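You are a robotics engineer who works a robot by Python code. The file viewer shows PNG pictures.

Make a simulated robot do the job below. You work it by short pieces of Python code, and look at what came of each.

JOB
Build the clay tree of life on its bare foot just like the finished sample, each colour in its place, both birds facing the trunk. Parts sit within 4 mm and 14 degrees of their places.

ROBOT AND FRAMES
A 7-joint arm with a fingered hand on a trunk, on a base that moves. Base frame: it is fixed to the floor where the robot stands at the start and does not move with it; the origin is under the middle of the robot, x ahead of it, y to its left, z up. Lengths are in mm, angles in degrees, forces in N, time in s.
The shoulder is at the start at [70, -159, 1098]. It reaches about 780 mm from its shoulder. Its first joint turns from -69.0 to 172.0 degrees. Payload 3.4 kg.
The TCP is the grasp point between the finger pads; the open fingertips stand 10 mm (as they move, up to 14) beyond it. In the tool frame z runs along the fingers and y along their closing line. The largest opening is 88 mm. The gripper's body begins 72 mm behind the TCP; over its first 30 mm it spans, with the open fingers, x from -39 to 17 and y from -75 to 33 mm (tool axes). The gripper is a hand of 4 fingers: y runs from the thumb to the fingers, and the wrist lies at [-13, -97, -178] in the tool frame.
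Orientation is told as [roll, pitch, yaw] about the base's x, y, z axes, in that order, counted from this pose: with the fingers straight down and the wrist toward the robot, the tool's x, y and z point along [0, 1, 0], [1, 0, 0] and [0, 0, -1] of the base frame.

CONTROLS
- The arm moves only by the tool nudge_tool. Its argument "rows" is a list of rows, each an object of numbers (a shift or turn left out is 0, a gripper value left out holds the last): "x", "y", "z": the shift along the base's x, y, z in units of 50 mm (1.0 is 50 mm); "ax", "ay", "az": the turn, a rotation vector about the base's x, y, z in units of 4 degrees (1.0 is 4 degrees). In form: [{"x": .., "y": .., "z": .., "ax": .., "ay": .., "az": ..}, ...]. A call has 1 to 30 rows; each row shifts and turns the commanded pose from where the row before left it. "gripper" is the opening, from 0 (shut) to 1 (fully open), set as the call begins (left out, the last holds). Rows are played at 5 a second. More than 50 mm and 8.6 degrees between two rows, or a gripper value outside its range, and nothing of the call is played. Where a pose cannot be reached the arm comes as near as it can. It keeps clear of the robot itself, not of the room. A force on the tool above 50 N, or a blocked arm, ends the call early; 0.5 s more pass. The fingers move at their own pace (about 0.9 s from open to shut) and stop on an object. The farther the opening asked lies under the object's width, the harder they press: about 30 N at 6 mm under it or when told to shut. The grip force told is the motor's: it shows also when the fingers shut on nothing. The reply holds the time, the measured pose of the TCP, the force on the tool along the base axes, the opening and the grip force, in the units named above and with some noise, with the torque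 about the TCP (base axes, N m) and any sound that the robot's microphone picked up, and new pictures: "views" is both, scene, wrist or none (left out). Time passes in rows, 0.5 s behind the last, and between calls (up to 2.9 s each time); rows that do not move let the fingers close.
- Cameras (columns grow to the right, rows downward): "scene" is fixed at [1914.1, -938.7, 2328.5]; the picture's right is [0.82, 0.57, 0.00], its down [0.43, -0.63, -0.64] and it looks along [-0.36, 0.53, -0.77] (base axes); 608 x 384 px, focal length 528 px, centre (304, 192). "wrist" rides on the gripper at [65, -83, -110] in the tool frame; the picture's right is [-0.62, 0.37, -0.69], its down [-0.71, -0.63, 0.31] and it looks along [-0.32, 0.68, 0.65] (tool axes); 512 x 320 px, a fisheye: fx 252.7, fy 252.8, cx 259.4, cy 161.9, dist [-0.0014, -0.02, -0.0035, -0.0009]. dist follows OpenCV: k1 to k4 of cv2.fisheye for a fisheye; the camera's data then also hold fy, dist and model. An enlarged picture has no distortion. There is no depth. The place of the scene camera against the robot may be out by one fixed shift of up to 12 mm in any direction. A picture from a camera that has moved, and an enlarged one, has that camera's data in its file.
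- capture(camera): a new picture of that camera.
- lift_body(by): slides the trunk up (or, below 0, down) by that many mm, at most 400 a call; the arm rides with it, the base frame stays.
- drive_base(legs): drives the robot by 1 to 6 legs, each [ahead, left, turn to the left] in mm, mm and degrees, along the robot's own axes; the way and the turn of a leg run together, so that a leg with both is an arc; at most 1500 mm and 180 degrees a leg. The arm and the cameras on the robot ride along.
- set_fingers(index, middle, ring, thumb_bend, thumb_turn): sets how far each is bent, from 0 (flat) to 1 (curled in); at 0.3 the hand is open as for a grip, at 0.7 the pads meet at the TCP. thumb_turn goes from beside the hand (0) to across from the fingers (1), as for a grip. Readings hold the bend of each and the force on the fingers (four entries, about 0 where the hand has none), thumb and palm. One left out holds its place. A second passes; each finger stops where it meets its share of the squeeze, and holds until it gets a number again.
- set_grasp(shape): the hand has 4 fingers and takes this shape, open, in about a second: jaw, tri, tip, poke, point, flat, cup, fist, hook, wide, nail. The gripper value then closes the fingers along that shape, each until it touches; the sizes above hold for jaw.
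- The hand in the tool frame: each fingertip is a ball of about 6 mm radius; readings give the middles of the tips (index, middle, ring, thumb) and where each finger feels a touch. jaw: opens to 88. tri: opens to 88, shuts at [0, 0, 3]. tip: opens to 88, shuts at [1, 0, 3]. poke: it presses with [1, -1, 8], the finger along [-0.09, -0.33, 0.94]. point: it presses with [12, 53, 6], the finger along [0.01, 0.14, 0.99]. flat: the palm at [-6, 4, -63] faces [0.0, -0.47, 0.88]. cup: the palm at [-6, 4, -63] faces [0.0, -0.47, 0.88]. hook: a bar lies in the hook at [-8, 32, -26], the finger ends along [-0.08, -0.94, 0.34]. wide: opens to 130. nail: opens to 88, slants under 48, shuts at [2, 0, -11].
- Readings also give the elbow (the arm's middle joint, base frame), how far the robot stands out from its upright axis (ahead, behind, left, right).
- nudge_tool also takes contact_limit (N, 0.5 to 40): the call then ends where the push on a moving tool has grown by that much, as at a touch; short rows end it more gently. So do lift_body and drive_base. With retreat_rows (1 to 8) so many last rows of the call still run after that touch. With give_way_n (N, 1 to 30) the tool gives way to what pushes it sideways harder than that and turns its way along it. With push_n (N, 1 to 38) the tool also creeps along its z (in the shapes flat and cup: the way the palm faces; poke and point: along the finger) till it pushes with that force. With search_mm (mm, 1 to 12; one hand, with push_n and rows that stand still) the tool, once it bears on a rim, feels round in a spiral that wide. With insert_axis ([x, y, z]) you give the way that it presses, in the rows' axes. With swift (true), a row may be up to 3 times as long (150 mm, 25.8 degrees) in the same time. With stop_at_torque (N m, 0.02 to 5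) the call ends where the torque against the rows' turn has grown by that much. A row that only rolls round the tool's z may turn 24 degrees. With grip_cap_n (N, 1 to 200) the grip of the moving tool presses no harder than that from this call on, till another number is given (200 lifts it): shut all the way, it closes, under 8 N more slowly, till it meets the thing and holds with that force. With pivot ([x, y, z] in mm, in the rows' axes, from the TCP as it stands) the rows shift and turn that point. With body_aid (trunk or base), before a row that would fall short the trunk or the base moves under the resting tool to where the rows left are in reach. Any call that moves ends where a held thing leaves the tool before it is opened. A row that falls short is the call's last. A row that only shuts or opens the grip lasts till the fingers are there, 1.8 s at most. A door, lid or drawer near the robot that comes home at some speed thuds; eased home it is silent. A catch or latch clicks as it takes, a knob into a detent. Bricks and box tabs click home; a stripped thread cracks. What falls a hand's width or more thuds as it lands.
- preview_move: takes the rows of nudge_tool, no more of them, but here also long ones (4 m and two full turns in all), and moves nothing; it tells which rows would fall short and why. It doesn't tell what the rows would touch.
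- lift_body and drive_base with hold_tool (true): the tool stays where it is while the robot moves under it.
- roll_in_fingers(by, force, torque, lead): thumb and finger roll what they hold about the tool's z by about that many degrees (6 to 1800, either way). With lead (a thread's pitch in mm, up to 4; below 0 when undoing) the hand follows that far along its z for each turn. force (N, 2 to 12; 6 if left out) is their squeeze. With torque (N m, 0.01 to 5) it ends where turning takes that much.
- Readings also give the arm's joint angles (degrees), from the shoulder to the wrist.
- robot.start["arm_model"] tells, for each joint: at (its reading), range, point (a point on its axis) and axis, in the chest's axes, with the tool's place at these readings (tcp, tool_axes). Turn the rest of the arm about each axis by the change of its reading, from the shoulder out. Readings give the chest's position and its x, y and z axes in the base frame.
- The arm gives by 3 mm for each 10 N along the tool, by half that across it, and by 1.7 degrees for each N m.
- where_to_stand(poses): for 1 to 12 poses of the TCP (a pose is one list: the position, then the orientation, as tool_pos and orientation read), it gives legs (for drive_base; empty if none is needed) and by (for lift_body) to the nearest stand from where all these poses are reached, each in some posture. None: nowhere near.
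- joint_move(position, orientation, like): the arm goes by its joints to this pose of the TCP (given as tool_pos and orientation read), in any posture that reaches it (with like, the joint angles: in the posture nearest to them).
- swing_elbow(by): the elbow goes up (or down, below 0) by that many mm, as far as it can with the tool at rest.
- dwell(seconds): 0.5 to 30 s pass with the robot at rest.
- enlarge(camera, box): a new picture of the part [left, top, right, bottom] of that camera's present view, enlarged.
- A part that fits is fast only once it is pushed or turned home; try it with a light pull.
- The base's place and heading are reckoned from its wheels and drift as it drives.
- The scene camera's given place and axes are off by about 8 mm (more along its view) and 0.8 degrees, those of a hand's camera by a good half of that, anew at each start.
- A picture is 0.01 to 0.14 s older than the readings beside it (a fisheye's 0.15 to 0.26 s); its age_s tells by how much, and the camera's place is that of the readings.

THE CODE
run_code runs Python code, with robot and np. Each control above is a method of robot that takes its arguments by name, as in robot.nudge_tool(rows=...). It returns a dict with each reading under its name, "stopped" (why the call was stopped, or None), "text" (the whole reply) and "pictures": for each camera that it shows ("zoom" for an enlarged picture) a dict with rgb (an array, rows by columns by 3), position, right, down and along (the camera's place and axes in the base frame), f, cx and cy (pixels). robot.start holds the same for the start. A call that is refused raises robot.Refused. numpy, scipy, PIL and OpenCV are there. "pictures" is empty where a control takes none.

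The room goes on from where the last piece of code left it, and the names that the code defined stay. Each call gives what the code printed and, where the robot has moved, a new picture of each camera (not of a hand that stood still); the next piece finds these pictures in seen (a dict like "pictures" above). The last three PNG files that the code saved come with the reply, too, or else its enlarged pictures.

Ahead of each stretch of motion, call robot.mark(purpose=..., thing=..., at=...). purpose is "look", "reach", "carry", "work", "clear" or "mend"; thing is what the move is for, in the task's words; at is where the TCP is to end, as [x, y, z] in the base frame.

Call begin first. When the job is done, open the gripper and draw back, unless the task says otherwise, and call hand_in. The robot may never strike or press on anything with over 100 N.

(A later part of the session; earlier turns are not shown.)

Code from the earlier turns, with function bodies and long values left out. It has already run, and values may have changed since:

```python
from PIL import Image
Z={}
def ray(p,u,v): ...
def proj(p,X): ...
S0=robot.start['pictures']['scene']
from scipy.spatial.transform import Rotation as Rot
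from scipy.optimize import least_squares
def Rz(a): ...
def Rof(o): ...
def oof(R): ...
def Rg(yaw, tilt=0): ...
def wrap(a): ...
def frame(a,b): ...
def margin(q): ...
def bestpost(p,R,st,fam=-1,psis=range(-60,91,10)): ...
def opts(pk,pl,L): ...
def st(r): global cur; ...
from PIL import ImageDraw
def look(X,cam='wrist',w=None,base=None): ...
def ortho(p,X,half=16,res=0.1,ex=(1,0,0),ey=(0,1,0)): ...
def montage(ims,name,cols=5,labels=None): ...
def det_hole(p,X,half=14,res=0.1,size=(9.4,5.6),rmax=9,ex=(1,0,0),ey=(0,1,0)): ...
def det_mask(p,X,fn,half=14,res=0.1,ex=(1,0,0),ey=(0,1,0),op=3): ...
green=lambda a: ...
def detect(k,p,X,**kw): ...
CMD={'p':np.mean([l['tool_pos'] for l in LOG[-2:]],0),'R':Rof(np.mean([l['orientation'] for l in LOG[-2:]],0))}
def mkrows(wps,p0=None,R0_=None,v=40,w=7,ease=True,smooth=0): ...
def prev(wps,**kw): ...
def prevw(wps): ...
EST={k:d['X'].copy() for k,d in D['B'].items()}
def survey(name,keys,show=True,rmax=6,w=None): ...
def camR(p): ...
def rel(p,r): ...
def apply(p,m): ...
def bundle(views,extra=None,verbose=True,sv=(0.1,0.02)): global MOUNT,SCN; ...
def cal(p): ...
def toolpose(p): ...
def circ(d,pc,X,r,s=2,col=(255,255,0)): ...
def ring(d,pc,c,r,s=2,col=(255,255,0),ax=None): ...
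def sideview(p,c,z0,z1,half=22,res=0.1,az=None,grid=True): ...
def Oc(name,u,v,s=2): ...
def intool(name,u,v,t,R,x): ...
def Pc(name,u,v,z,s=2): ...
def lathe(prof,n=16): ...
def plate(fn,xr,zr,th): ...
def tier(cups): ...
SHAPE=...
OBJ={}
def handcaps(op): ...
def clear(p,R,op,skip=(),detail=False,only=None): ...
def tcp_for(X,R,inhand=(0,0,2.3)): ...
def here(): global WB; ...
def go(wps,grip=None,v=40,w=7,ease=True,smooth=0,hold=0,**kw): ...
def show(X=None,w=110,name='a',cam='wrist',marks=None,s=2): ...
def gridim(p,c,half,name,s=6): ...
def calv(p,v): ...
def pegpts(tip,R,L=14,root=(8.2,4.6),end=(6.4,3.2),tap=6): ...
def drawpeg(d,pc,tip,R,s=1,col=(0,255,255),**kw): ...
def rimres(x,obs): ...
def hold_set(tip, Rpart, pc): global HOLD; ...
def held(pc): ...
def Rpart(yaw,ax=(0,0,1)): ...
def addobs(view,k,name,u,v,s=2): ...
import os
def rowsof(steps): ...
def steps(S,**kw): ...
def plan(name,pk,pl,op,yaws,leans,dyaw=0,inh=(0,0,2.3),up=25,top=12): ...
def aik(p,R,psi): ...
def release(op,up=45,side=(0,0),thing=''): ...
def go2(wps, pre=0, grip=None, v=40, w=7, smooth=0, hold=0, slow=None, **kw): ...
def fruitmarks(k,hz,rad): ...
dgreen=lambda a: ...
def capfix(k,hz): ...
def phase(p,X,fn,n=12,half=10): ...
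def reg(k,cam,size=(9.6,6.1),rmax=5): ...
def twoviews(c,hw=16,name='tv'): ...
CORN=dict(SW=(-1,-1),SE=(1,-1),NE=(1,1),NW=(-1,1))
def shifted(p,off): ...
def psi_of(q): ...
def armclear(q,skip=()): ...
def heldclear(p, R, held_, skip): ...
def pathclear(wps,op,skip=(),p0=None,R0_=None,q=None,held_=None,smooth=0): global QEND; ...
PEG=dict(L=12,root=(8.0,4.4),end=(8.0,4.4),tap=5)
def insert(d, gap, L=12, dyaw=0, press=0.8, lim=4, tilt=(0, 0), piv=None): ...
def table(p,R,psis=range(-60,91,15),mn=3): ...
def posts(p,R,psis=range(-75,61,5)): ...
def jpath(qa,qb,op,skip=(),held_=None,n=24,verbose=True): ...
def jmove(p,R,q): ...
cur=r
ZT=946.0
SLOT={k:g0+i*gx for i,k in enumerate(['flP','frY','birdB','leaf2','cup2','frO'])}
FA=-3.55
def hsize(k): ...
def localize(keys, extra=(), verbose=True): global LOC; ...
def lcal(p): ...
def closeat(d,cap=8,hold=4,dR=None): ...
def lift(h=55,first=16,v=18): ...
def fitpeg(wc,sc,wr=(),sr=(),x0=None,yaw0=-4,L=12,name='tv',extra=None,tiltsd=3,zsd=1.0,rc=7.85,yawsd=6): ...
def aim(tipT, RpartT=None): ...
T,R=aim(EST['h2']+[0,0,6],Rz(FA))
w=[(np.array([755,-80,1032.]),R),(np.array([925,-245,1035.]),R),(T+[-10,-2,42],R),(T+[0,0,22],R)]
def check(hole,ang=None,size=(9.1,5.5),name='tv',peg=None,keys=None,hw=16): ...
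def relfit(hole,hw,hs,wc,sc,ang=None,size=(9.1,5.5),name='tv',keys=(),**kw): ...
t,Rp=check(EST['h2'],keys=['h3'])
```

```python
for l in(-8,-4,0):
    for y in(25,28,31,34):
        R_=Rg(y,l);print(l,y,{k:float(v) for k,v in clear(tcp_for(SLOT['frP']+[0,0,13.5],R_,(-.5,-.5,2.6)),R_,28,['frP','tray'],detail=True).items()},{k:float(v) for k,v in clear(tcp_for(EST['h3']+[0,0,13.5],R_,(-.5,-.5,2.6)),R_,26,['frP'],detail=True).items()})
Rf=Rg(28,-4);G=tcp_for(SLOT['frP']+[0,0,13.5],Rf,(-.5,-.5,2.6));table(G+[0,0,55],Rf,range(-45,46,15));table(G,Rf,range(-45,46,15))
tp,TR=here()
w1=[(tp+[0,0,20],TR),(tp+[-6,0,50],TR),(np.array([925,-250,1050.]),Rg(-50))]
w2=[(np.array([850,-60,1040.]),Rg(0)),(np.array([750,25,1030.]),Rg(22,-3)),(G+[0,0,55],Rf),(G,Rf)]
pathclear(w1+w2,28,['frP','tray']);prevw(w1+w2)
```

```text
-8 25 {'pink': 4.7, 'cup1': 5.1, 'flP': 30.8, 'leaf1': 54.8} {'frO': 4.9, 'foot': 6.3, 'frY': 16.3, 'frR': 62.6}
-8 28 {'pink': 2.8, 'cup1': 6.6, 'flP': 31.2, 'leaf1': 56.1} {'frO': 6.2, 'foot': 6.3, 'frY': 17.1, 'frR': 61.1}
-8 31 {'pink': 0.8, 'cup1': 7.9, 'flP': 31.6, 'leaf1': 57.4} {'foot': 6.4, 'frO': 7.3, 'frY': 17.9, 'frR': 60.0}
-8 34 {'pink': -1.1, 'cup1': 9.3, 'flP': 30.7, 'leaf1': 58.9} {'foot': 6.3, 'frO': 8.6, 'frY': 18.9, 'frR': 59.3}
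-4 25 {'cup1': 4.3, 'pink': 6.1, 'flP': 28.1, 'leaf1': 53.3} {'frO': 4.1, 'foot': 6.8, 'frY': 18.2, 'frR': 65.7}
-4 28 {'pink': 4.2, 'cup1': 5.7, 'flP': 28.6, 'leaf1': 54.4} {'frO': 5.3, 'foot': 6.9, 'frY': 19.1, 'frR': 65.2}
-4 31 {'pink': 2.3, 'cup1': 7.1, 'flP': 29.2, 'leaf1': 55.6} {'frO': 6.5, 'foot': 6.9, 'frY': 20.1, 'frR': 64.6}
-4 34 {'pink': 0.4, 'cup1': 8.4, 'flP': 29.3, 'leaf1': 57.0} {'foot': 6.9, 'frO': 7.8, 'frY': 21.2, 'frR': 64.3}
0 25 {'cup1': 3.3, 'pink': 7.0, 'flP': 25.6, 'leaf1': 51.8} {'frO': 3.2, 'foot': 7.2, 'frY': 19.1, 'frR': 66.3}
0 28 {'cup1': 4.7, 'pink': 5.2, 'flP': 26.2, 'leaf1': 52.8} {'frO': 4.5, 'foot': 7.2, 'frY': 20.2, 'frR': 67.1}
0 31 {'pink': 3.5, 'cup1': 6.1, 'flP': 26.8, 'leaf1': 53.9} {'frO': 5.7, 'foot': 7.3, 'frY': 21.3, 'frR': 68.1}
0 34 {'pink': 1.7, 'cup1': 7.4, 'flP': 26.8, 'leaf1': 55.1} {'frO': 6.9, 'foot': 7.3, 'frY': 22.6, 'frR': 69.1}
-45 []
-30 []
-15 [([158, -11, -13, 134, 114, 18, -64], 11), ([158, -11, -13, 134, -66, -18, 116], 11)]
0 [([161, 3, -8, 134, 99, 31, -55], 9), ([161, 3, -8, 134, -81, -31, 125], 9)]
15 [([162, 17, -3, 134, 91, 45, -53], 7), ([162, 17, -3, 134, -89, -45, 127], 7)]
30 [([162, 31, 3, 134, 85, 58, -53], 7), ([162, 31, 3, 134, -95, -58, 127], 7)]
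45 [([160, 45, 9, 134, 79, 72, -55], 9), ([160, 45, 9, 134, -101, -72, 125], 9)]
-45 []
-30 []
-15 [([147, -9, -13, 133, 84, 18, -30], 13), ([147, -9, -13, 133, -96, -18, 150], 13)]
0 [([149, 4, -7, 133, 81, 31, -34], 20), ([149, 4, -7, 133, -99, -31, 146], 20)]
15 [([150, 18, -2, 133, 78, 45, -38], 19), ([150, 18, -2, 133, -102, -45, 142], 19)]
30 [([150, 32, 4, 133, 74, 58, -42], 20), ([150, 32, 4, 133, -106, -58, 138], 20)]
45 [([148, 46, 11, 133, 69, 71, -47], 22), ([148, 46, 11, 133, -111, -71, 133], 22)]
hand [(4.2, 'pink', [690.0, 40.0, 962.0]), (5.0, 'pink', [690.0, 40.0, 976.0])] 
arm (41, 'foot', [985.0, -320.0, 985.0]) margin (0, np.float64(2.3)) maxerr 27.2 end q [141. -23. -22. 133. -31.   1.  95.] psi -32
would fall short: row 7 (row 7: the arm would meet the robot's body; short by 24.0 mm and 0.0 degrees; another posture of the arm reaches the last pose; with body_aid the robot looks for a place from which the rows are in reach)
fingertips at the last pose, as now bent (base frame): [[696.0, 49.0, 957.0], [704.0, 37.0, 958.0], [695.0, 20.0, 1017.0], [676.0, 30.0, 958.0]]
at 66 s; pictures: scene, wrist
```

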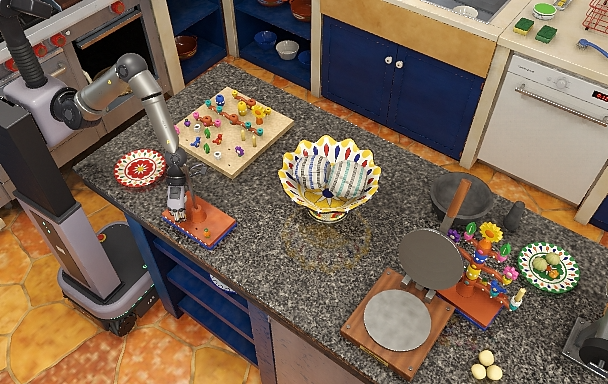

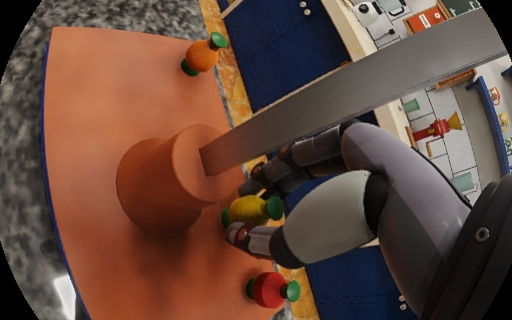

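```python
Rf=Rg(26.5,-5);G=tcp_for(SLOT['frP']+[0,0,13.5],Rf,(-.5,-.5,2.6))
w1=[(tp+[0,0,20],TR),(tp+[-8,0,52],TR),(np.array([915,-230,1060.]),Rg(-45))]
pathclear(w1,30,['frP','tray'])
robot.mark(purpose='clear',thing='yellow fruit',at=[915,-230,1060])
r=go2(w1,pre=2,grip=0.33,smooth=1)
qa=np.array(cur['joint angles']);print('psi',psi_of(qa))
for dz in(65,):
  for q,psi in posts(G+[0,0,dz],Rf,[-10,0,10]):print('---',dz,psi,q.round(),round(margin(q)));jpath(qa,q,30)
```

```text
hand [(7.3, 'frY', [985.0, -320.0, 984.0]), (9.4, 'frY', [984.0, -320.0, 997.0])] 
arm (41, 'foot', [985.0, -320.0, 984.0]) margin (13, np.float64(0.0)) maxerr 0.0 end q [155.   6. -73. 128. -28. -25.  91.] psi -22
stop: None | t 69.4 pos [914.3, -232.3, 1056.8] ori [-0.3, -0.1, -45.1] F [0.2, -0.2, -0.1] open 27.4 grip 0.1
   q [157.1, 6.4, -72.4, 128.9, -33.4, -25.6, 94.9] elbow [620.3, -167.1, 1437.0] base [404.1, -348.1, 89.5] chest [404.5, -348.1, 1187.1]
   rows 8 exact [914.21, -230.46, 1058.9] aim-exact [0.79, 0.46, 1.1] [0.18, -0.16, 0.14]
psi -20.18665382327076
--- 65 -10 [161.  -7. -11. 132. 115.  25. -66.] 9
joint path: hand (37.2, 'leaf2', [840.0, -19.0, 1042.0]) arm (160, 'foot') held None dev 87 zmin 1027 zmax 1061 max tilt 18 dq [   4.  -13.   62.    4.  148.   51. -161.]
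--- 65 -10 [161.  -7. -11. 132. -65. -25. 114.] 9
joint path: hand (36.1, 'leaf1', [761.0, 3.0, 1034.0]) arm (160, 'foot') held None dev 46 zmin 1027 zmax 1061 max tilt 5 dq [  4. -13.  62.   4. -32.   0.  19.]
--- 65 0 [162.   2.  -7. 132. 105.  34. -60.] 8
joint path: hand (26.7, 'leaf2', [839.0, -14.0, 1031.0]) arm (160, 'foot') held None dev 88 zmin 1027 zmax 1061 max tilt 20 dq [   5.   -4.   65.    4.  139.   59. -155.]
--- 65 0 [162.   2.  -7. 132. -75. -34. 120.] 8
joint path: hand (22.6, 'birdB', [783.0, -27.0, 1023.0]) arm (160, 'foot') held None dev 39 zmin 1023 zmax 1061 max tilt 7 dq [  5.  -4.  65.   4. -41.  -8.  25.]
--- 65 10 [163.  12.  -4. 132.  98.  42. -57.] 7
joint path: hand (17.7, 'leaf2', [846.0, -27.0, 1020.0]) arm (155, 'flP') held None dev 92 zmin 1020 zmax 1061 max tilt 21 dq [   6.    5.   69.    4.  132.   68. -152.]
--- 65 10 [163.  12.  -4. 132. -82. -42. 123.] 7
joint path: hand (8.3, 'birdB', [778.0, -38.0, 1010.0]) arm (155, 'flP') held None dev 39 zmin 1009 zmax 1061 max tilt 11 dq [  6.   5.  69.   4. -48. -17.  28.]
at 69 s; pictures: scene, wrist
```

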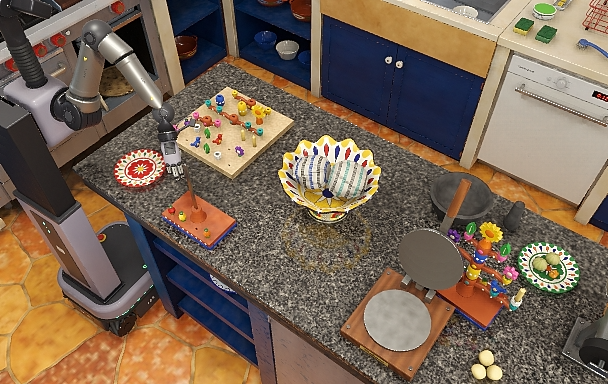

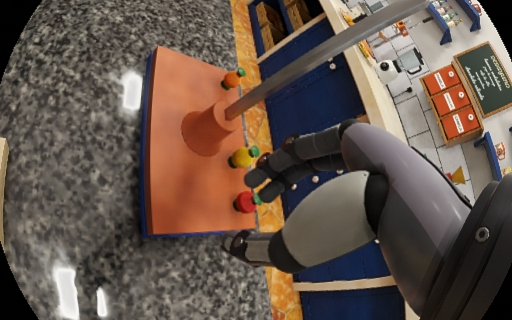

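```python
q=[q for q,psi in posts(G+[0,0,62],Rf,[-5]) if q[5]<0][0];jpath(qa,q,30)
robot.mark(purpose='reach',thing='purple fruit',at=G.round().tolist())
r=jmove(G+[0,0,62],Rf,q)
H3=tcp_for(EST['h3']+[0,0,13.5],Rf,(-.5,-.5,2.6))
prevw([(G,Rf),(G+[0,0,58],Rf),(np.array([800,-10,1035.]),Rf),(np.array([930,-200,1040.]),Rf),(np.array([945,-380,1040.]),Rf),(np.array([1030,-378,1035.]),Rf),(H3+[0,0,50],Rf),(H3,Rf)])
r=go2([(G+[0,0,30],Rf)],v=20,hold=3)
tp2,TR2=localize(['pinkW','pinkH','pinkE','t_frY','tealWW','tealW']);print(G-tp2)
def fm(d,pc):
    pc=apply(pc,LOC);c=SLOT['frP'];ring(d,pc,c+[0,0,29],6.6);ring(d,pc,c+[0,0,16.5],12,col=(0,255,255));ring(d,pc,c+[0,0,9.5],11.7,col=(0,255,255));ring(d,pc,c,7.8,col=(0,255,255))
show(SLOT['frP']+[0,0,25],w=130,marks=fm);
```

```text
joint path: hand (28.6, 'birdB', [773.0, -11.0, 1027.0]) arm (160, 'foot') held None dev 42 zmin 1024 zmax 1061 max tilt 5 dq [  4.  -9.  63.   4. -38.  -4.  24.]
stop: None | t 72.3 pos [690.1, 40.9, 1024.7] ori [-5.1, 0.0, 26.7] F [-0.1, 0.1, -0.8] open 27.4 grip 0.0
   q [160.7, -4.9, -9.9, 132.4, -68.2, -26.9, 116.3] elbow [544.8, -163.4, 1443.7] base [404.1, -348.1, 89.6] chest [403.3, -348.7, 1187.8]
   aim-exact [-0.15, -2.73, 0.36] psi -8
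would fall short: row 4, 5, 6, 7, 8 (row 4: joint 2 at its end (1 is at the shoulder); short by 13.0 mm and 0.0 degrees; another posture of the arm reaches the last pose; with body_aid the robot looks for a place from which the rows are in reach)
fingertips at the last pose, as now bent (base frame): [[1058.0, -311.0, 962.0], [1066.0, -324.0, 964.0], [1046.0, -344.0, 1015.0], [1024.0, -336.0, 964.0]]
stop: None | t 73.6 pos [688.5, 38.0, 991.5] ori [-4.9, 0.1, 26.0] F [0.4, 0.0, 0.5] open 27.4 grip 0.1
   q [153.5, -10.3, -12.1, 133.2, -74.1, -19.7, 127.7] elbow [521.3, -130.2, 1422.9] base [404.1, -348.1, 89.5] chest [403.2, -348.6, 1187.3]
   rows 6 exact [689.6, 38.15, 991.74] aim-exact [0.11, 1.97, 0.3] [-0.04, -0.14, 0.45]
  skip t_frY None
  localize ['pinkW', 'pinkH', 'pinkE', 'tealWW', 'tealW'] tcp shift [-0.05, -1.46, 0.28] vs tool_pos [1.04, -1.31, 0.53] rot [-0.03, 0.07, -0.05] res [0.03, 0.1, 0.03, 0.08, 0.06]
[  0.2   3.4 -30. ]
at 74 s; pictures: scene, wrist, a.png
```

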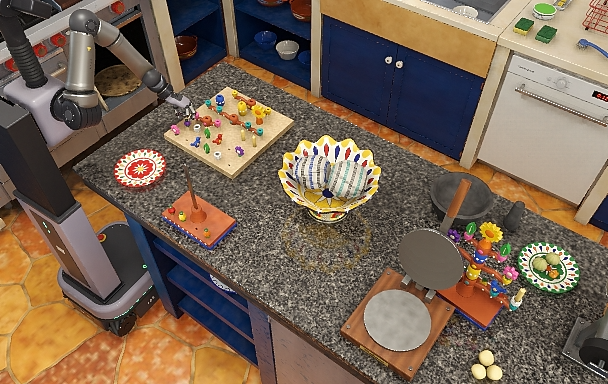

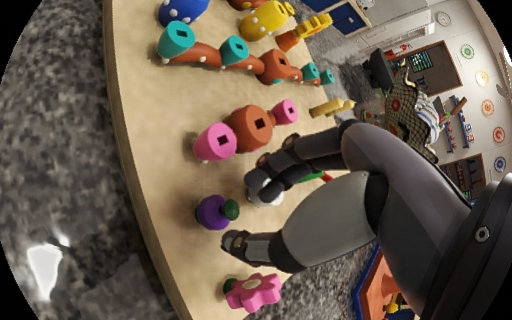

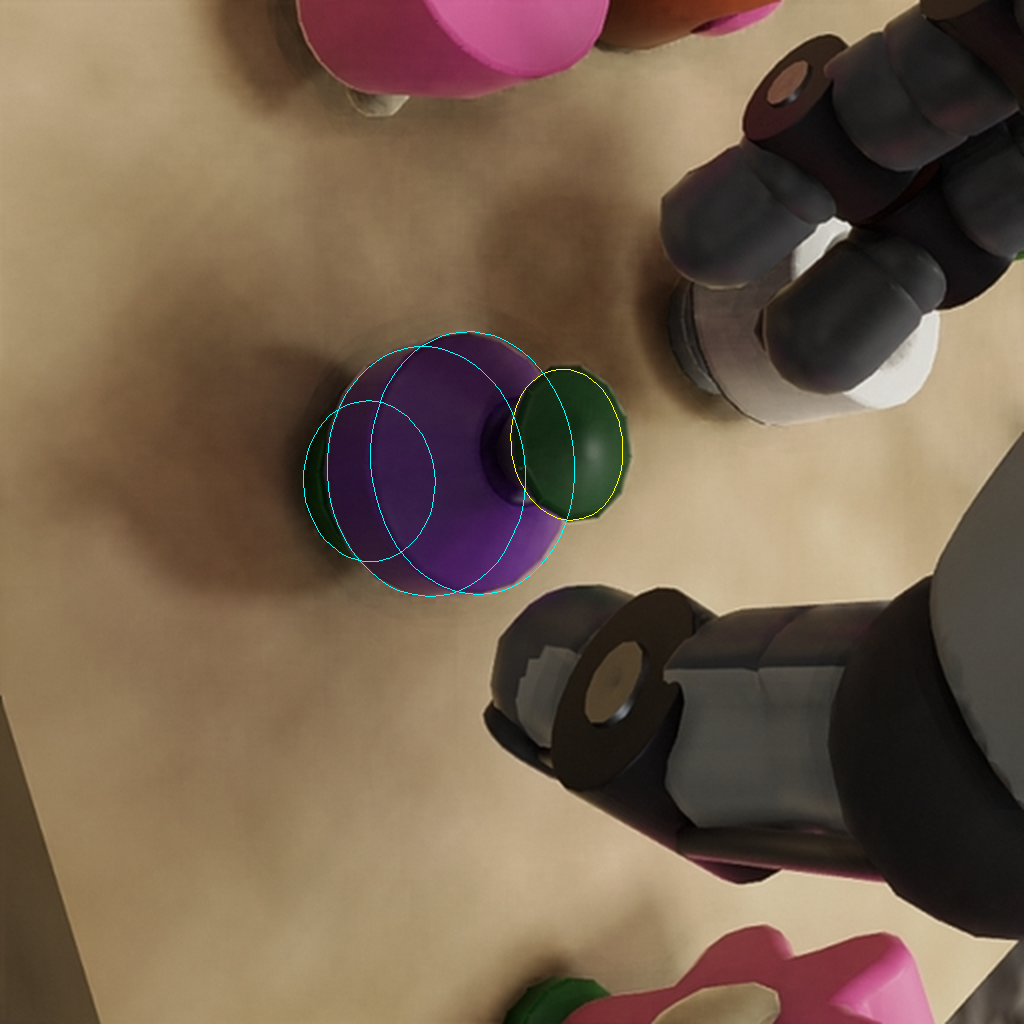

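```python
POSE={'p':tp2.copy(),'R':TR2.copy()}
def here():
    global WB
    WB=robot.capture(camera='wrist')['pictures']['wrist'];CMD['p']=POSE['p'].copy();CMD['R']=POSE['R'].copy();return POSE['p'].copy(),POSE['R'].copy()
def fuse(pe,Re,r):
    global WB,LOC
    WB=robot.capture(camera='wrist')['pictures']['wrist'];pc_,Rc_=toolpose(WB);m=(pc_+np.array(r['tool_pos']))/2;Rm=Rot.from_matrix([Rc_,Rof(r['orientation'])]).mean().as_matrix()
    bad=r['stopped'] or pe is None or np.linalg.norm(m-pe)>4
    POSE['p']=m if bad else 0.55*pe+0.45*m
    POSE['R']=Rm if bad else Rot.from_matrix([Re,Rm]).mean().as_matrix();here()
    b=cal(WB);LOC=np.r_[camR(b).T@(POSE['p']-pc_),0,0,0]
    if pe is not None:print('   pose',POSE['p'].round(2).tolist(),'aim-read',(pe-m).round(1).tolist(),np.degrees(Rot.from_matrix(Re@Rm.T).as_rotvec()).round(1).tolist(),'psi',round(psi_of(np.array(r['joint angles']))),'meanF',r.get('mean force'))
def go2(wps,pre=0,grip=None,v=40,w=7,smooth=0,hold=0,slow=None,**kw):
    here();rows,pe,Re=mkrows(wps,v=v,w=w,smooth=smooth)
    if slow:
        r2,pe,Re=mkrows(slow[0],p0=pe,R0_=Re,v=slow[1],ease=False);rows+=r2
    rows=[dict(x=0.0)]*pre+rows+[dict(x=0.0)]*hold
    if grip is not None: kw['gripper']=grip
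    n=-(-len(rows)//30);k=-(-len(rows)//n)
    for i in range(0,len(rows),k):
        r=st(robot.nudge_tool(rows=rows[i:i+k],**kw))
        if r['stopped']:break
    fuse(pe,Re,r);return r
def jmove(p,R,q):
    r=st(robot.joint_move(position=[float(x) for x in p],orientation=[float(x) for x in oof(R)],like=[float(x) for x in q]));fuse(np.array(p,float),R,r);return r
def localize(keys,extra=(),verbose=True):
    global LOC
    here();tp,TR=toolpose(WB);b=cal(WB);obs=[]
    for k in keys:
        u,v=proj(b,EST[k])
        if not(6<u<506 and 6<v<314):continue
        p=look(EST[k],base=b,w=int(np.clip(36*252/np.linalg.norm(EST[k]-b['position'])*1.5,60,110)));sz=hsize(k);d=det_hole(cal(p),EST[k],size=sz,rmax=6)
        if d is None or abs(d['dims'][0]-sz[0])>0.6 or abs(d['dims'][1]-sz[1])>0.6: continue
        obs.append((k,EST[k],camR(b).T@ray(cal(p),*d['uv'])[1]))
    for k,X,p,uv in extra: obs.append((k,X,camR(b).T@ray(cal(p),*uv)[1]))
    def tcp(c): dR=camR(c)@camR(b).T;return c['position']+dR@(tp-b['position']),dR@TR
    def res(x):
        c=apply(b,x);R=camR(c);out=[(tcp(c)[0]-POSE['p'])/0.9,x[3:]/0.15]
        for k,X,a in obs:
            d=R@a;E=X-c['position'];out.append((E-d*(E@d))/0.2)
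        return np.concatenate(out)
    s=least_squares(res,np.zeros(6));LOC=s.x;tp2,TR2=tcp(apply(b,s.x))
    if verbose:print('  localize',[o[0] for o in obs],'pose',tp2.round(2).tolist(),'shift',(tp2-POSE['p']).round(2).tolist(),'rot',s.x[3:].round(2).tolist(),'res',(np.linalg.norm(s.fun[6:].reshape(-1,3),axis=1)*0.2).round(2).tolist())
    POSE['p']=tp2;POSE['R']=TR2;here();return tp2.copy(),TR2.copy()
def aim(tipT,RpartT=None):
    tp,TR=here();t,Rp=held(lcal(WB));dR=np.eye(3) if RpartT is None else RpartT@Rp.T
    return np.array(tipT,float)+dR@(tp-t),dR@TR
def insert(d,gap,L=12,dyaw=0,press=1.0,lim=4,tilt=(0,0),piv=None):
    S=[];left=gap-2.5
    S.append((d[0],d[1],-max(0,min(left,2))));left-=max(0,min(left,2))
    if np.hypot(*d[:2])>0.8 or abs(dyaw)>1: S.append((0,0,0))
    while left>0.01: s=min(left,3);S.append((0,0,-s));left-=s
    rest=gap+L+press+sum(s[2] for s in S)
    for s in(1.2,1.2,1.2,1.5): S.append((0,0,-s));rest-=s
    while rest>3.2: s=min(3.5,rest-3.0);S.append((0,0,-s));rest-=s
    S+=[(0,0,-rest/2)]*2+[(0,0,0)]*2
    rows=rowsof(S);rows[0].update(az=dyaw/4,ax=tilt[0]/4,ay=tilt[1]/4)
    p0,Ra=here();kw={};dR=Rot.from_rotvec(np.radians([tilt[0],tilt[1],dyaw])).as_matrix();pe=p0+np.sum(S,0)
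    if piv is not None: kw['pivot']=[float(x) for x in piv];pe=pe+np.array(piv)-dR@np.array(piv)
    r=st(robot.nudge_tool(rows=rows,contact_limit=lim,**kw));fuse(pe,dR@Ra,r);print('   moved',(POSE['p']-p0).round(1).tolist(),'of',np.sum(S,0).round(1).tolist());return r
def steps(S,**kw):
    p0,Ra=here();r=st(robot.nudge_tool(rows=rowsof(S),**kw));fuse(p0+np.sum(S,0),Ra,r);return r
def show(X=None,w=110,name='a',cam='wrist',marks=None,s=2):
    tp,TR=here()
    if X is None:X=tp+TR@[0,0,12]
    p=look(X,cam=cam,w=w,base=lcal(WB) if cam=='wrist' else cal(S0));Z[name]=p
    im_=Image.fromarray(p['rgb']);im_=im_.resize((im_.width*s,im_.height*s),Image.LANCZOS)
    if marks: marks(ImageDraw.Draw(im_),lcal(p) if cam=='wrist' else cal(p))
    im_.save(name+'.png');return p
r=go2([(G+[0,0,24],Rf),(G,Rf)],v=6,hold=2,contact_limit=4)
tp2,TR2=localize(['pinkW','pinkH','pinkE','t_frY','tealWW','tealW']);print(G-tp2)
def fm(d,pc):
    c=SLOT['frP'];ring(d,pc,c+[0,0,29.5],6.6);ring(d,pc,c+[0,0,16.5],12,col=(0,255,255));ring(d,pc,c+[0,0,9.5],11.7,col=(0,255,255));ring(d,pc,c,7.8,col=(0,255,255))
show(w=130,marks=fm);
```

```text
stop: None | t 75.6 pos [690.3, 40.8, 962.4] ori [-5.0, 0.1, 26.7] F [0.0, 0.1, 0.7] open 27.4 grip 0.1
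   q [146.8, -9.9, -12.1, 131.6, -87.3, -19.0, 142.7] elbow [523.6, -106.4, 1403.4] base [404.1, -348.1, 89.5] chest [403.3, -348.5, 1187.4]
   pose [689.77, 40.4, 962.14] aim-read [-0.1, -0.6, -0.2] [0.0, -0.1, -0.1] psi -15 meanF [-0.3, -0.16, 0.15]
  localize ['pinkW', 'pinkH', 'pinkE', 'tealWW', 'tealW'] pose [689.76, 40.95, 962.55] shift [-0.01, 0.55, 0.41] rot [-0.0, 0.02, -0.01] res [0.08, 0.12, 0.02, 0.01, 0.04]
[-0.1 -0.8 -0.5]
at 76 s; pictures: scene, wrist, a.png
```

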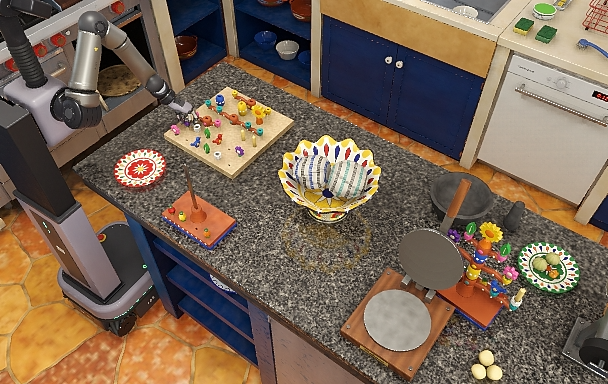

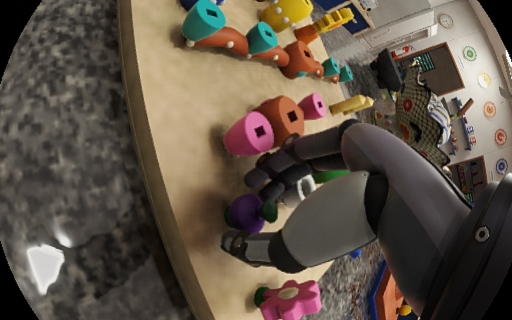

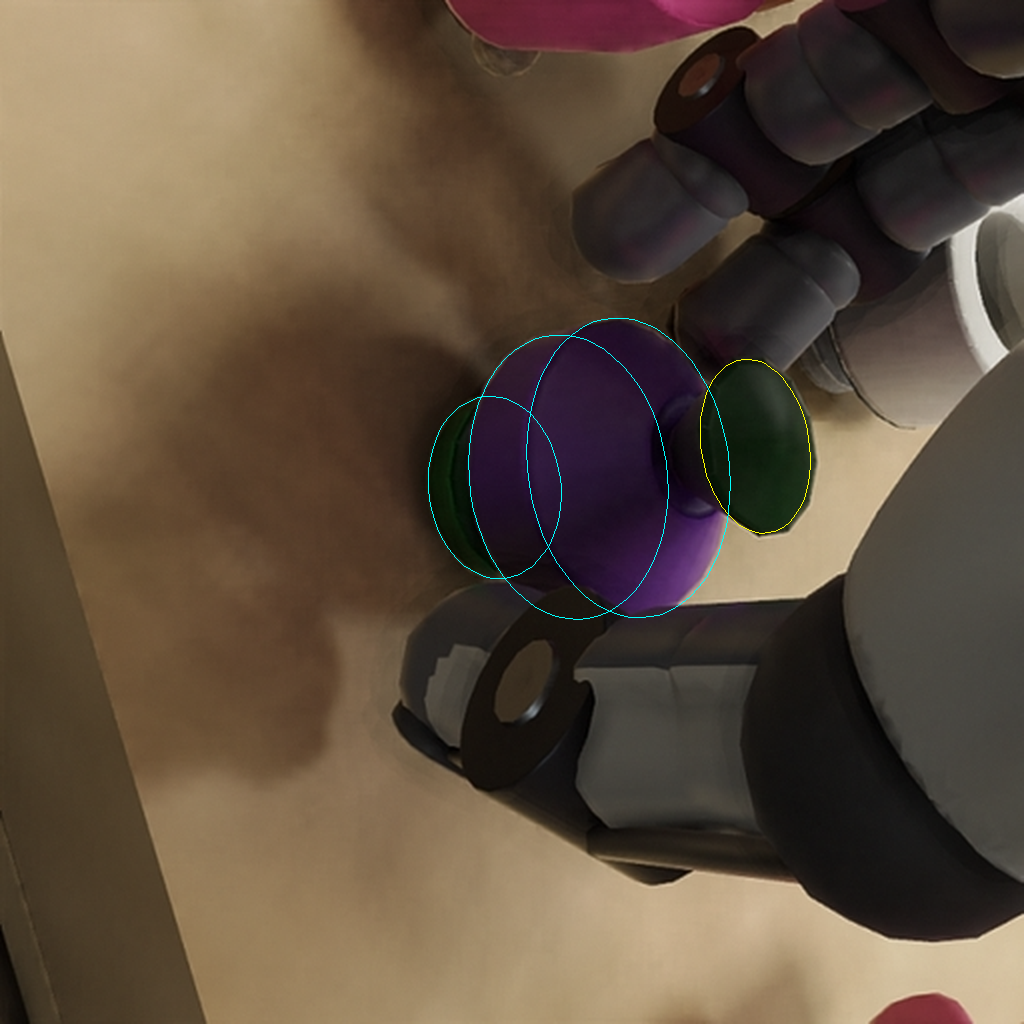

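```python
closeat([-0.1,-0.7,-0.8])
KEYS=['pinkW','pinkH','pinkE','t_frY','tealWW','tealW']
tp2,_=localize(KEYS);ZPICK=tp2[2]
robot.mark(purpose='carry',thing='purple fruit',at=[1044,-324,966])
lift(62)
tp2,TR2=localize(KEYS+['t_frP'])
tipg=np.array([*SLOT['frP'][:2],ZT-12+tp2[2]-ZPICK]);print(tipg)
def twoviews(c,hw=16,name='tv'):
    ims=[]
    for cam in('wrist','scene'):
        p=look(c,cam=cam,w=60 if hw<20 else int(hw*3.4),base=lcal(WB) if cam=='wrist' else cal(S0));dist=np.linalg.norm(p['position']-c);half=min(190 if cam=='scene' else 250,int(hw*p['f']/dist*(1.0 if cam=='scene' else 1.15)));s=max(1,int(round(380/half)))
        q=gridim(p,c,half,name+cam[0],s);os.remove(name+cam[0]+'.png');a=q['rgb'].astype(float);ims.append((255*(a/max(np.percentile(a,99),1)).clip(0,1)**0.8).astype(np.uint8))
    Z[name+'_x']=max(i.shape[1] for i in ims);montage(ims,name,2);print('right panel starts at',Z[name+'_x'])
twoviews(tipg+[0,0,8]);show(name='a2');
```

```text
stop: None | t 77.2 pos [688.6, 39.6, 963.0] ori [-5.0, 0.1, 26.7] F [-0.5, 0.6, 0.0] open 16.9 grip 8.0
   q [146.7, -10.0, -12.1, 131.7, -87.5, -18.9, 143.0] elbow [520.7, -106.7, 1402.5] base [404.1, -348.1, 89.6] chest [403.1, -348.4, 1187.4]
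   pose [689.33, 40.37, 961.93] aim-read [0.7, -0.3, -0.4] [0.0, -0.0, -0.1] psi -15 meanF [-0.35, -0.13, 0.27]
[3.6, 3.1, 0.0, 0.0, 6.9, 0.1] [[7.7, 14.4, 3.4], [-6.9, 15.4, 3.3], [-21.3, -6.6, -50.7], [0.5, -15.3, 2.6]]
  localize ['pinkW', 'pinkH', 'pinkE', 'tealWW', 'tealW'] pose [689.38, 40.47, 962.04] shift [0.05, 0.1, 0.11] rot [-0.03, 0.03, 0.05] res [0.13, 0.11, 0.03, 0.05, 0.05]
stop: None | t 78.7 pos [690.2, 39.1, 1023.4] ori [-5.0, 0.1, 26.8] F [-1.2, -0.5, 0.6] open 17.3 grip 7.8
   q [161.4, -1.5, -8.8, 132.7, -72.0, -29.8, 118.5] elbow [559.7, -162.9, 1443.9] base [404.1, -348.1, 89.6] chest [403.4, -348.6, 1187.7]
   pose [689.74, 39.97, 1023.94] aim-read [-0.8, 1.1, 0.2] [-0.1, 0.1, -0.1] psi -4 meanF [-0.55, -0.05, 0.35]
[3.8, 3.6, 0.0, 0.0, 7.5, 0.0] [[7.7, 14.4, 3.4], [-6.9, 15.4, 3.3], [-21.1, -3.7, -54.8], [0.5, -14.5, 2.8]]
  localize ['pinkW', 'pinkH', 'pinkE', 't_frY', 'tealWW', 'tealW', 't_frP'] pose [690.73, 38.99, 1023.36] shift [0.98, -0.98, -0.58] rot [-0.08, -0.0, -0.01] res [0.01, 0.08, 0.09, 0.02, 0.08, 0.06, 0.06]
[689.6  39.3 995.3]
right panel starts at 844
at 79 s; pictures: scene, wrist, tv.png, a2.png
```

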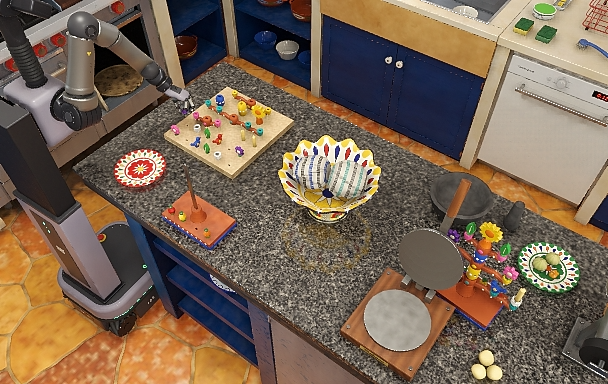

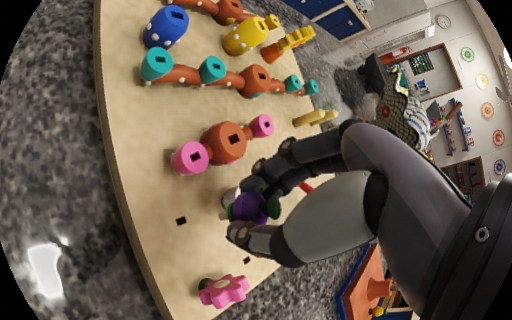

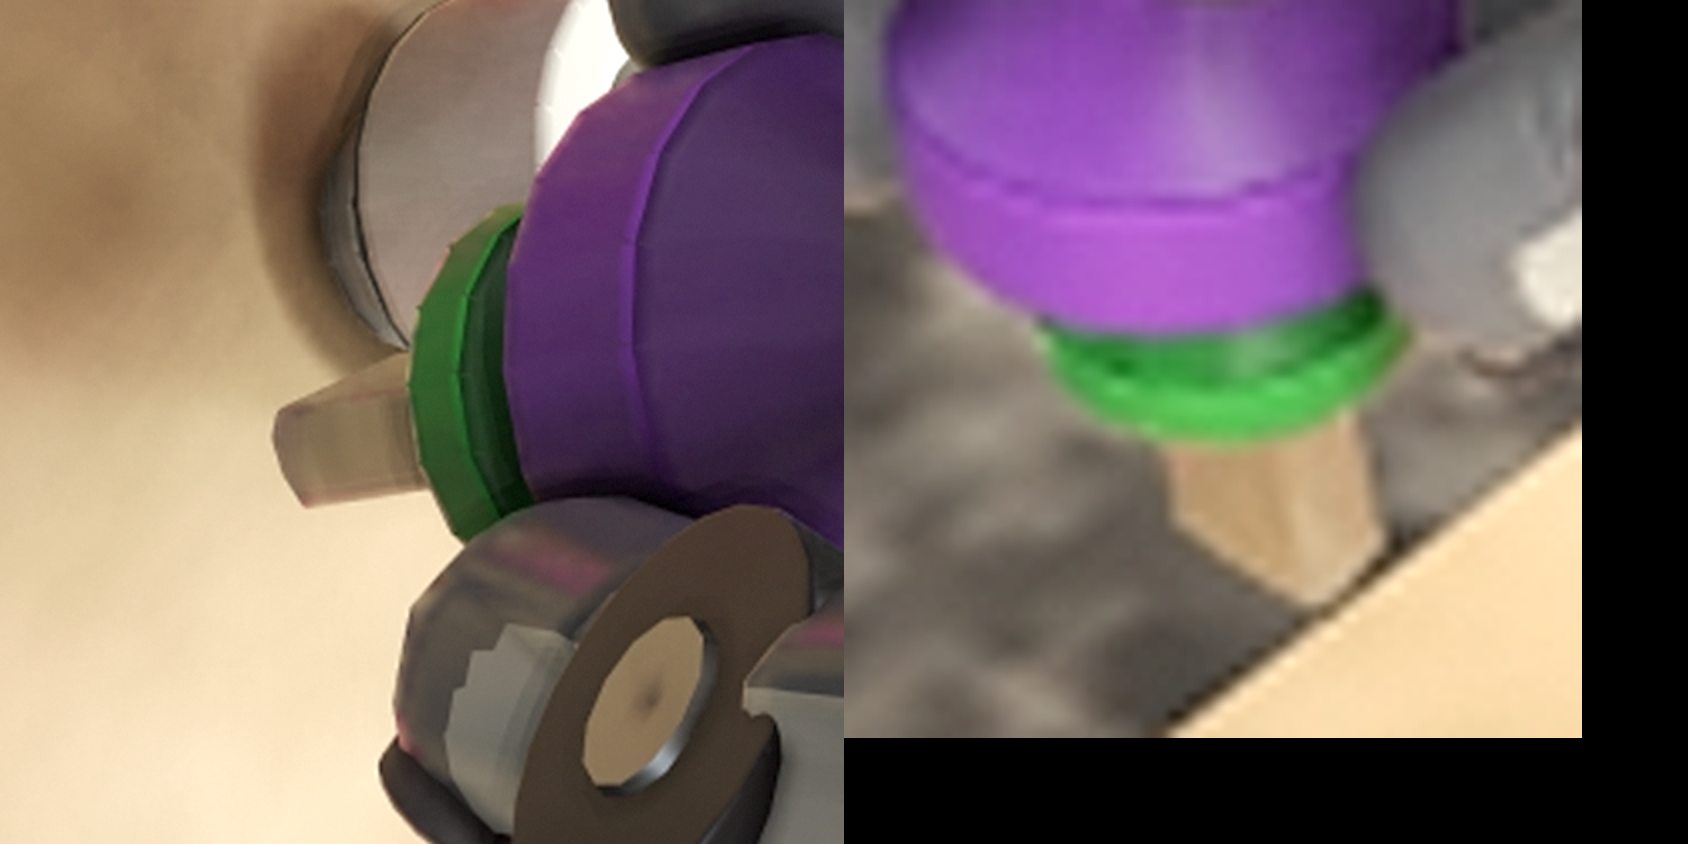

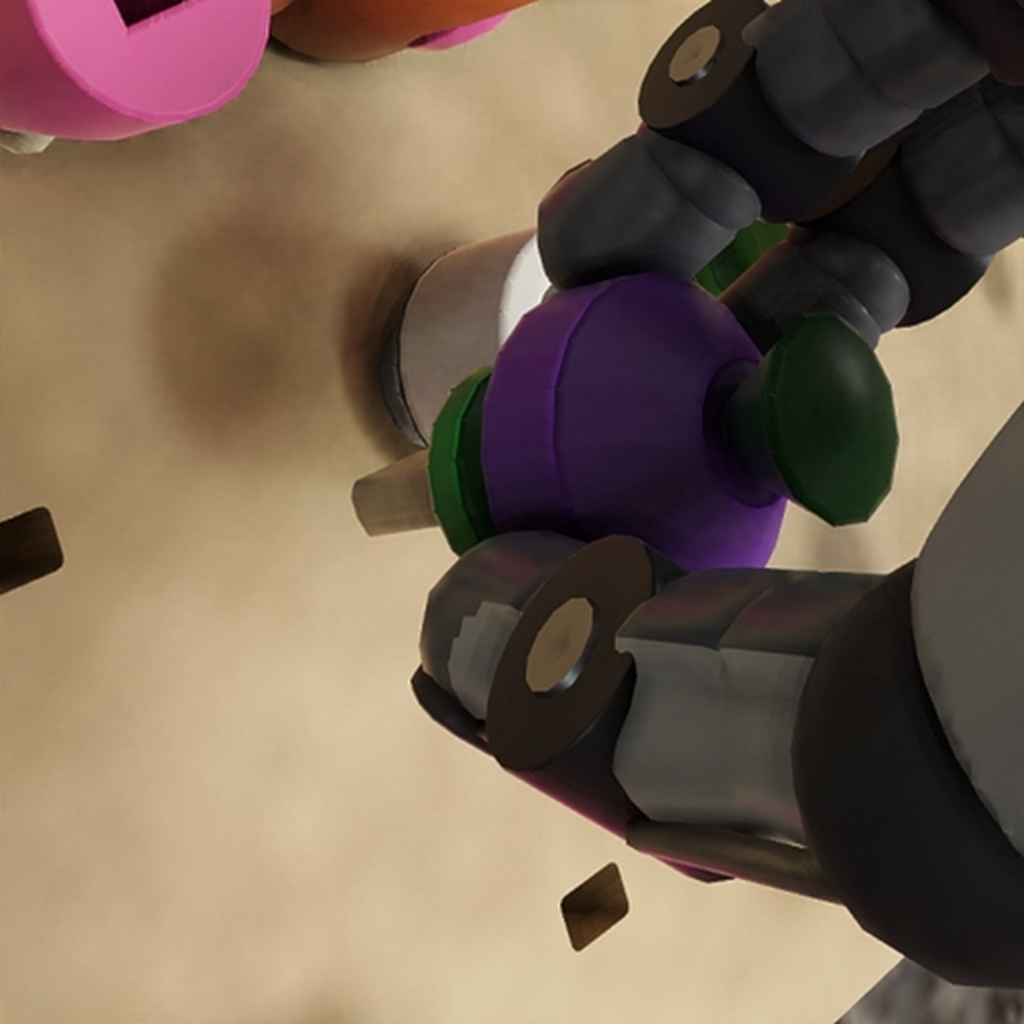

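```python
t,Rp=fitpeg(dict(NW=(277,411),SW=(305,508)),dict(SW=(1175,522),SE=(1310,608),NE=(1387,540)),[(495,208),(450,245),(418,308),(408,385),(421,466),(455,535)],[(1042,345),(1075,400),(1140,436),(1215,446),(1290,432),(1360,395),(1410,335)],x0=tipg,extra=[(lcal(Z['a2']),(835/2,419/2),(0,0,12+29.7))])
T,R=aim(EST['h3']+[0,0,7],Rz(FA));print(T,oof(R))
tail=[(np.array([945,-382,1035.]),R),(np.array([1030,-372,1030.]),R),(T+[0,-5,45],R),(T,R)]
for w in [[(np.array([860,20,1035.]),R),(np.array([950,-110,1035.]),R),(np.array([940,-280,1035.]),R)],[(np.array([900,30,1035.]),R),(np.array([960,-100,1035.]),Rg(45)),(np.array([940,-280,1035.]),Rg(45))]]:
    pathclear(w+tail,18,['frP']);prevw(w+tail)
```

```text
peg [691.95, 38.49, 996.36, 0.43, 0.72, -3.01] sd [0.12, 0.1, 0.07, 0.34, 0.44, 1.33] rms 0.5 vs guess [2.37, -0.76, 1.04]
[1042.2 -323.8  984.3] [-5.8 -0.3 26.1]
hand [(11.9, 'frO', [1042.0, -324.0, 984.0]), (16.0, 'foot', [1042.0, -325.0, 998.0])] 
arm (47, 'foot', [1042.0, -324.0, 984.0]) margin (0, np.float64(0.0)) maxerr 170.0 end q [ 151.   46. -100.  103.  -76.   45.   66.] psi -36
every row is in reach
fingertips at the last pose, as now bent (base frame): [[1050.0, -310.0, 981.0], [1058.0, -323.0, 983.0], [1044.0, -339.0, 1042.0], [1028.0, -330.0, 982.0]]
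hand [(11.9, 'frO', [1042.0, -324.0, 984.0]), (16.0, 'foot', [1042.0, -325.0, 998.0])] 
arm (47, 'foot', [1042.0, -324.0, 984.0]) margin (0, np.float64(0.0)) maxerr 138.7 end q [ 147.   47.  -99.  103.  105.  -48. -113.] psi -39
every row is in reach
fingertips at the last pose, as now bent (base frame): [[1050.0, -310.0, 981.0], [1058.0, -323.0, 983.0], [1044.0, -339.0, 1042.0], [1028.0, -330.0, 982.0]]
at 79 s; pictures: scene, wrist
```

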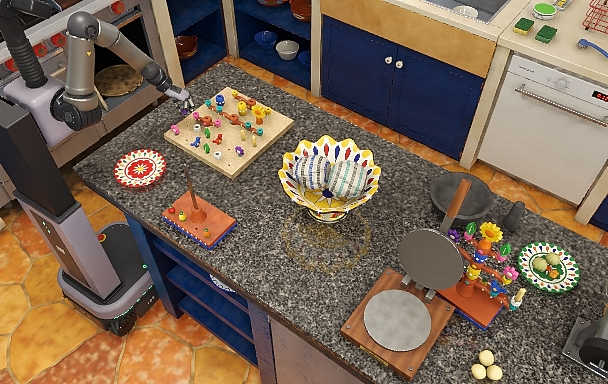

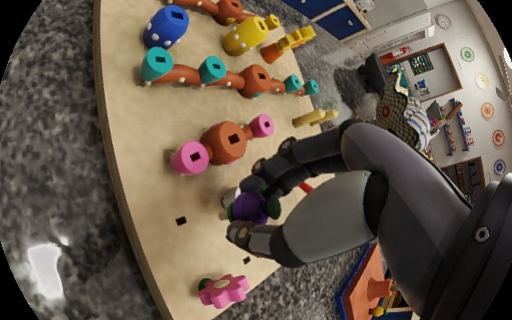

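```python
def prevrows(wps,**kw):
    here();rows,_,_=mkrows(wps,**kw)
    t=robot.preview_move(rows=rows[:30])['text'].split('\n')[0];print(len(rows),'rows:',t);return t.startswith('every')
w=[(np.array([860,20,1042.]),R),(np.array([945,-110,1042.]),R),(np.array([935,-220,1040.]),R)]
if prevrows(w,smooth=1):
    r=go2(w,smooth=1)
    w=[(np.array([935,-382,1035.]),R),(np.array([1030,-374,1030.]),R),(T+[0,-6,42],R),(T+[0,0,22],R)]
    pathclear(w+[(T,R)],18,['frP']);prevrows(w+[(T,R)],smooth=1)
```

```text
12 rows: every row is in reach
stop: None | t 81.7 pos [936.2, -218.7, 1041.4] ori [-5.6, -0.5, 26.2] F [0.3, 0.4, -0.1] open 16.8 grip 8.1
   q [152.1, 13.4, -88.4, 132.3, -74.2, 33.5, 66.9] elbow [656.1, -160.0, 1423.8] base [404.1, -348.1, 89.6] chest [404.3, -349.6, 1186.7]
   pose [934.91, -219.52, 1040.57] aim-read [0.2, -1.1, -1.3] [-0.2, 0.1, -0.2] psi -28 meanF None
hand [(11.9, 'frO', [1042.0, -324.0, 984.0]), (14.6, 'foot', [1042.0, -324.0, 998.0])] 
arm (46, 'foot', [1042.0, -324.0, 984.0]) margin (15, np.float64(0.0)) maxerr 0.0 end q [143.  47. -98. 103. -73.  51.  68.] psi -43
10 rows: every row is in reach
at 82 s; pictures: scene, wrist
```

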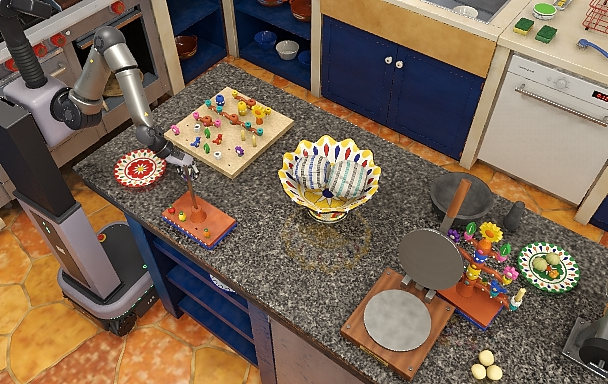

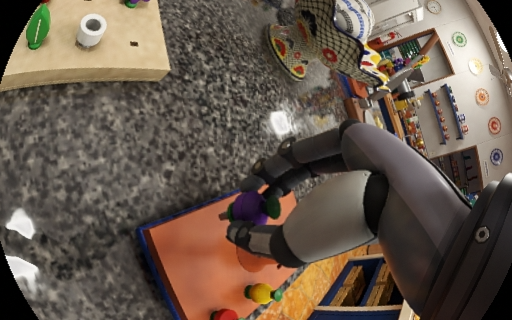

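```python
r=go2(w,smooth=1,slow=([(T,R)],11),hold=3)
t,Rp=check(EST['h3'],keys=[])
```

```text
stop: None | t 84.8 pos [1042.4, -324.3, 985.1] ori [-5.6, -0.5, 26.2] F [-0.3, 0.0, 0.5] open 17.2 grip 8.1
   q [148.8, 45.8, -99.8, 104.3, -74.9, 47.5, 65.9] elbow [781.8, -195.4, 1338.8] base [404.1, -348.1, 89.6] chest [404.8, -349.8, 1187.0]
   pose [1042.08, -323.87, 984.53] aim-read [0.4, 0.1, -0.5] [-0.2, 0.1, -0.1] psi -38 meanF [-0.06, -0.33, -0.32]
  localize [] pose [1042.08, -323.87, 984.53] shift [0.0, 0.0, -0.0] rot [-0.0, -0.0, 0.0] res []
tip [1043.65, -324.52, 957.54] hole-tip [0.15, 0.0, -7.22] part rpy [ 0.1 -0.  -3.4]
at 85 s; pictures: scene, wrist, tv.png
```

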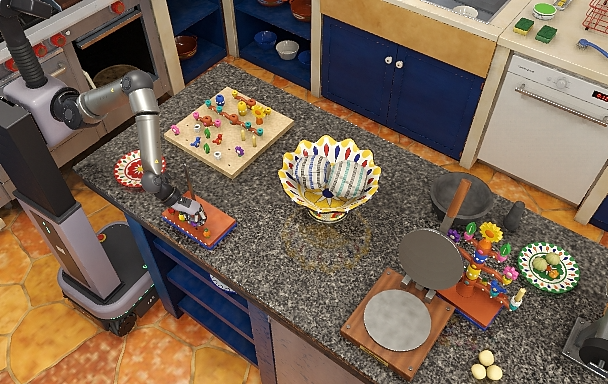

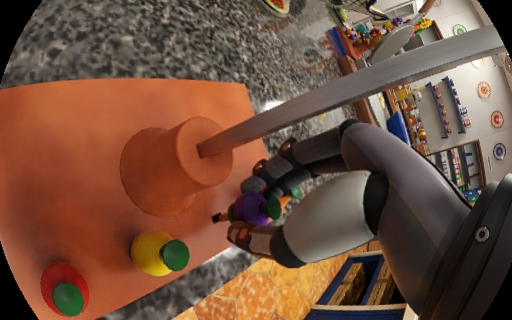

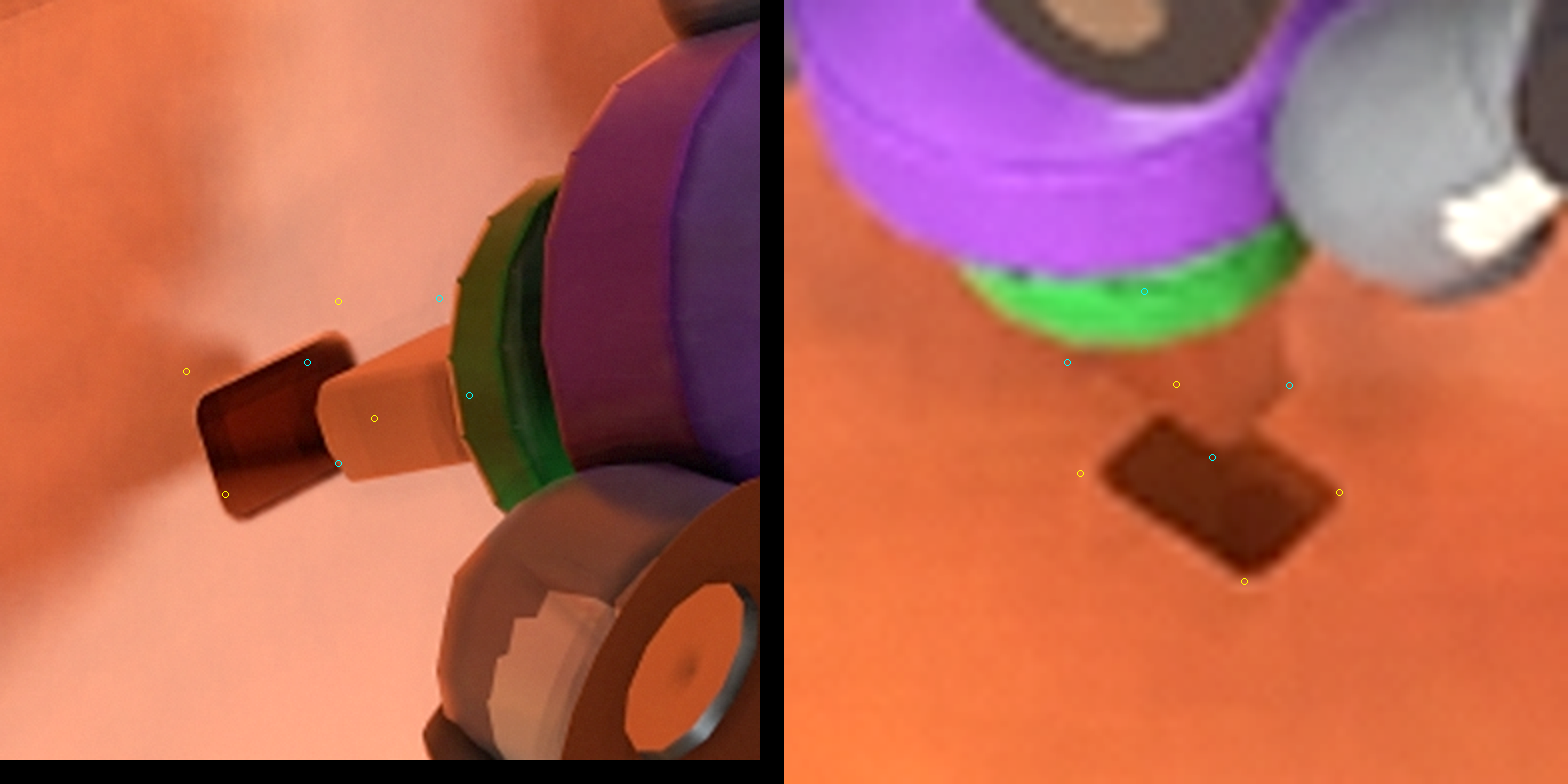

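```python
t,Rp=relfit(EST['h3'],dict(NW=(192,401),SW=(231,526),NE=(346,327)),dict(SW=(1095,472),SE=(1252,583),NE=(1346,495)),dict(NW=(320,383),SW=(349,482)),dict(SE=(1230,450),NE=(1297,383)),wr=[(535,181),(490,217),(459,280),(449,358),(462,438),(498,508)],sr=[(962,272),(1000,318),(1065,345),(1140,351),(1215,332),(1280,292)])
d=EST['h3']-t
if np.hypot(*d[:2])<2:
    r=insert(d,-d[2]);t,Rp=check(EST['h3'],keys=[])
```

```text
localize ['NW', 'SW', 'NE'] pose [1042.42, -322.7, 984.35] shift [0.34, 1.17, -0.17] rot [0.01, -0.0, 0.02] res [0.04, 0.1, 0.09]
  scene shift px [9.5 1.1]
peg [1043.77, -324.26, 957.66, -0.02, 0.03, -3.67] sd [0.14, 0.11, 0.09, 0.51, 0.58, 1.21] rms 0.48 vs guess [-0.23, -0.91, 0.29]
hole-tip [0.03, -0.27, -7.34]
stop: None | t 87.9 pos [1040.9, -323.0, 964.9] ori [-5.7, -0.5, 26.2] F [0.0, -0.7, 1.3] open 17.2 grip 8.1
   q [148.8, 48.3, -97.9, 103.8, -71.7, 46.4, 62.6] elbow [791.0, -203.6, 1331.9] base [404.1, -348.1, 89.6] chest [404.7, -349.8, 1187.1]
   pose [1041.61, -323.1, 964.37] aim-read [1.8, 0.3, -0.8] [0.1, 0.0, 0.0] psi -37 meanF [-0.12, 0.17, 0.81]
   moved [-0.8, -0.4, -20.0] of [0.0, -0.3, -20.3]
  localize [] pose [1041.61, -323.1, 964.37] shift [-0.0, 0.0, -0.0] rot [0.0, -0.0, 0.0] res []
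tip [1042.95, -324.7, 937.68] hole-tip [0.84, 0.17, 12.64] part rpy [-0.1  0.  -3.7]
at 88 s; pictures: scene, wrist, tv.png
```

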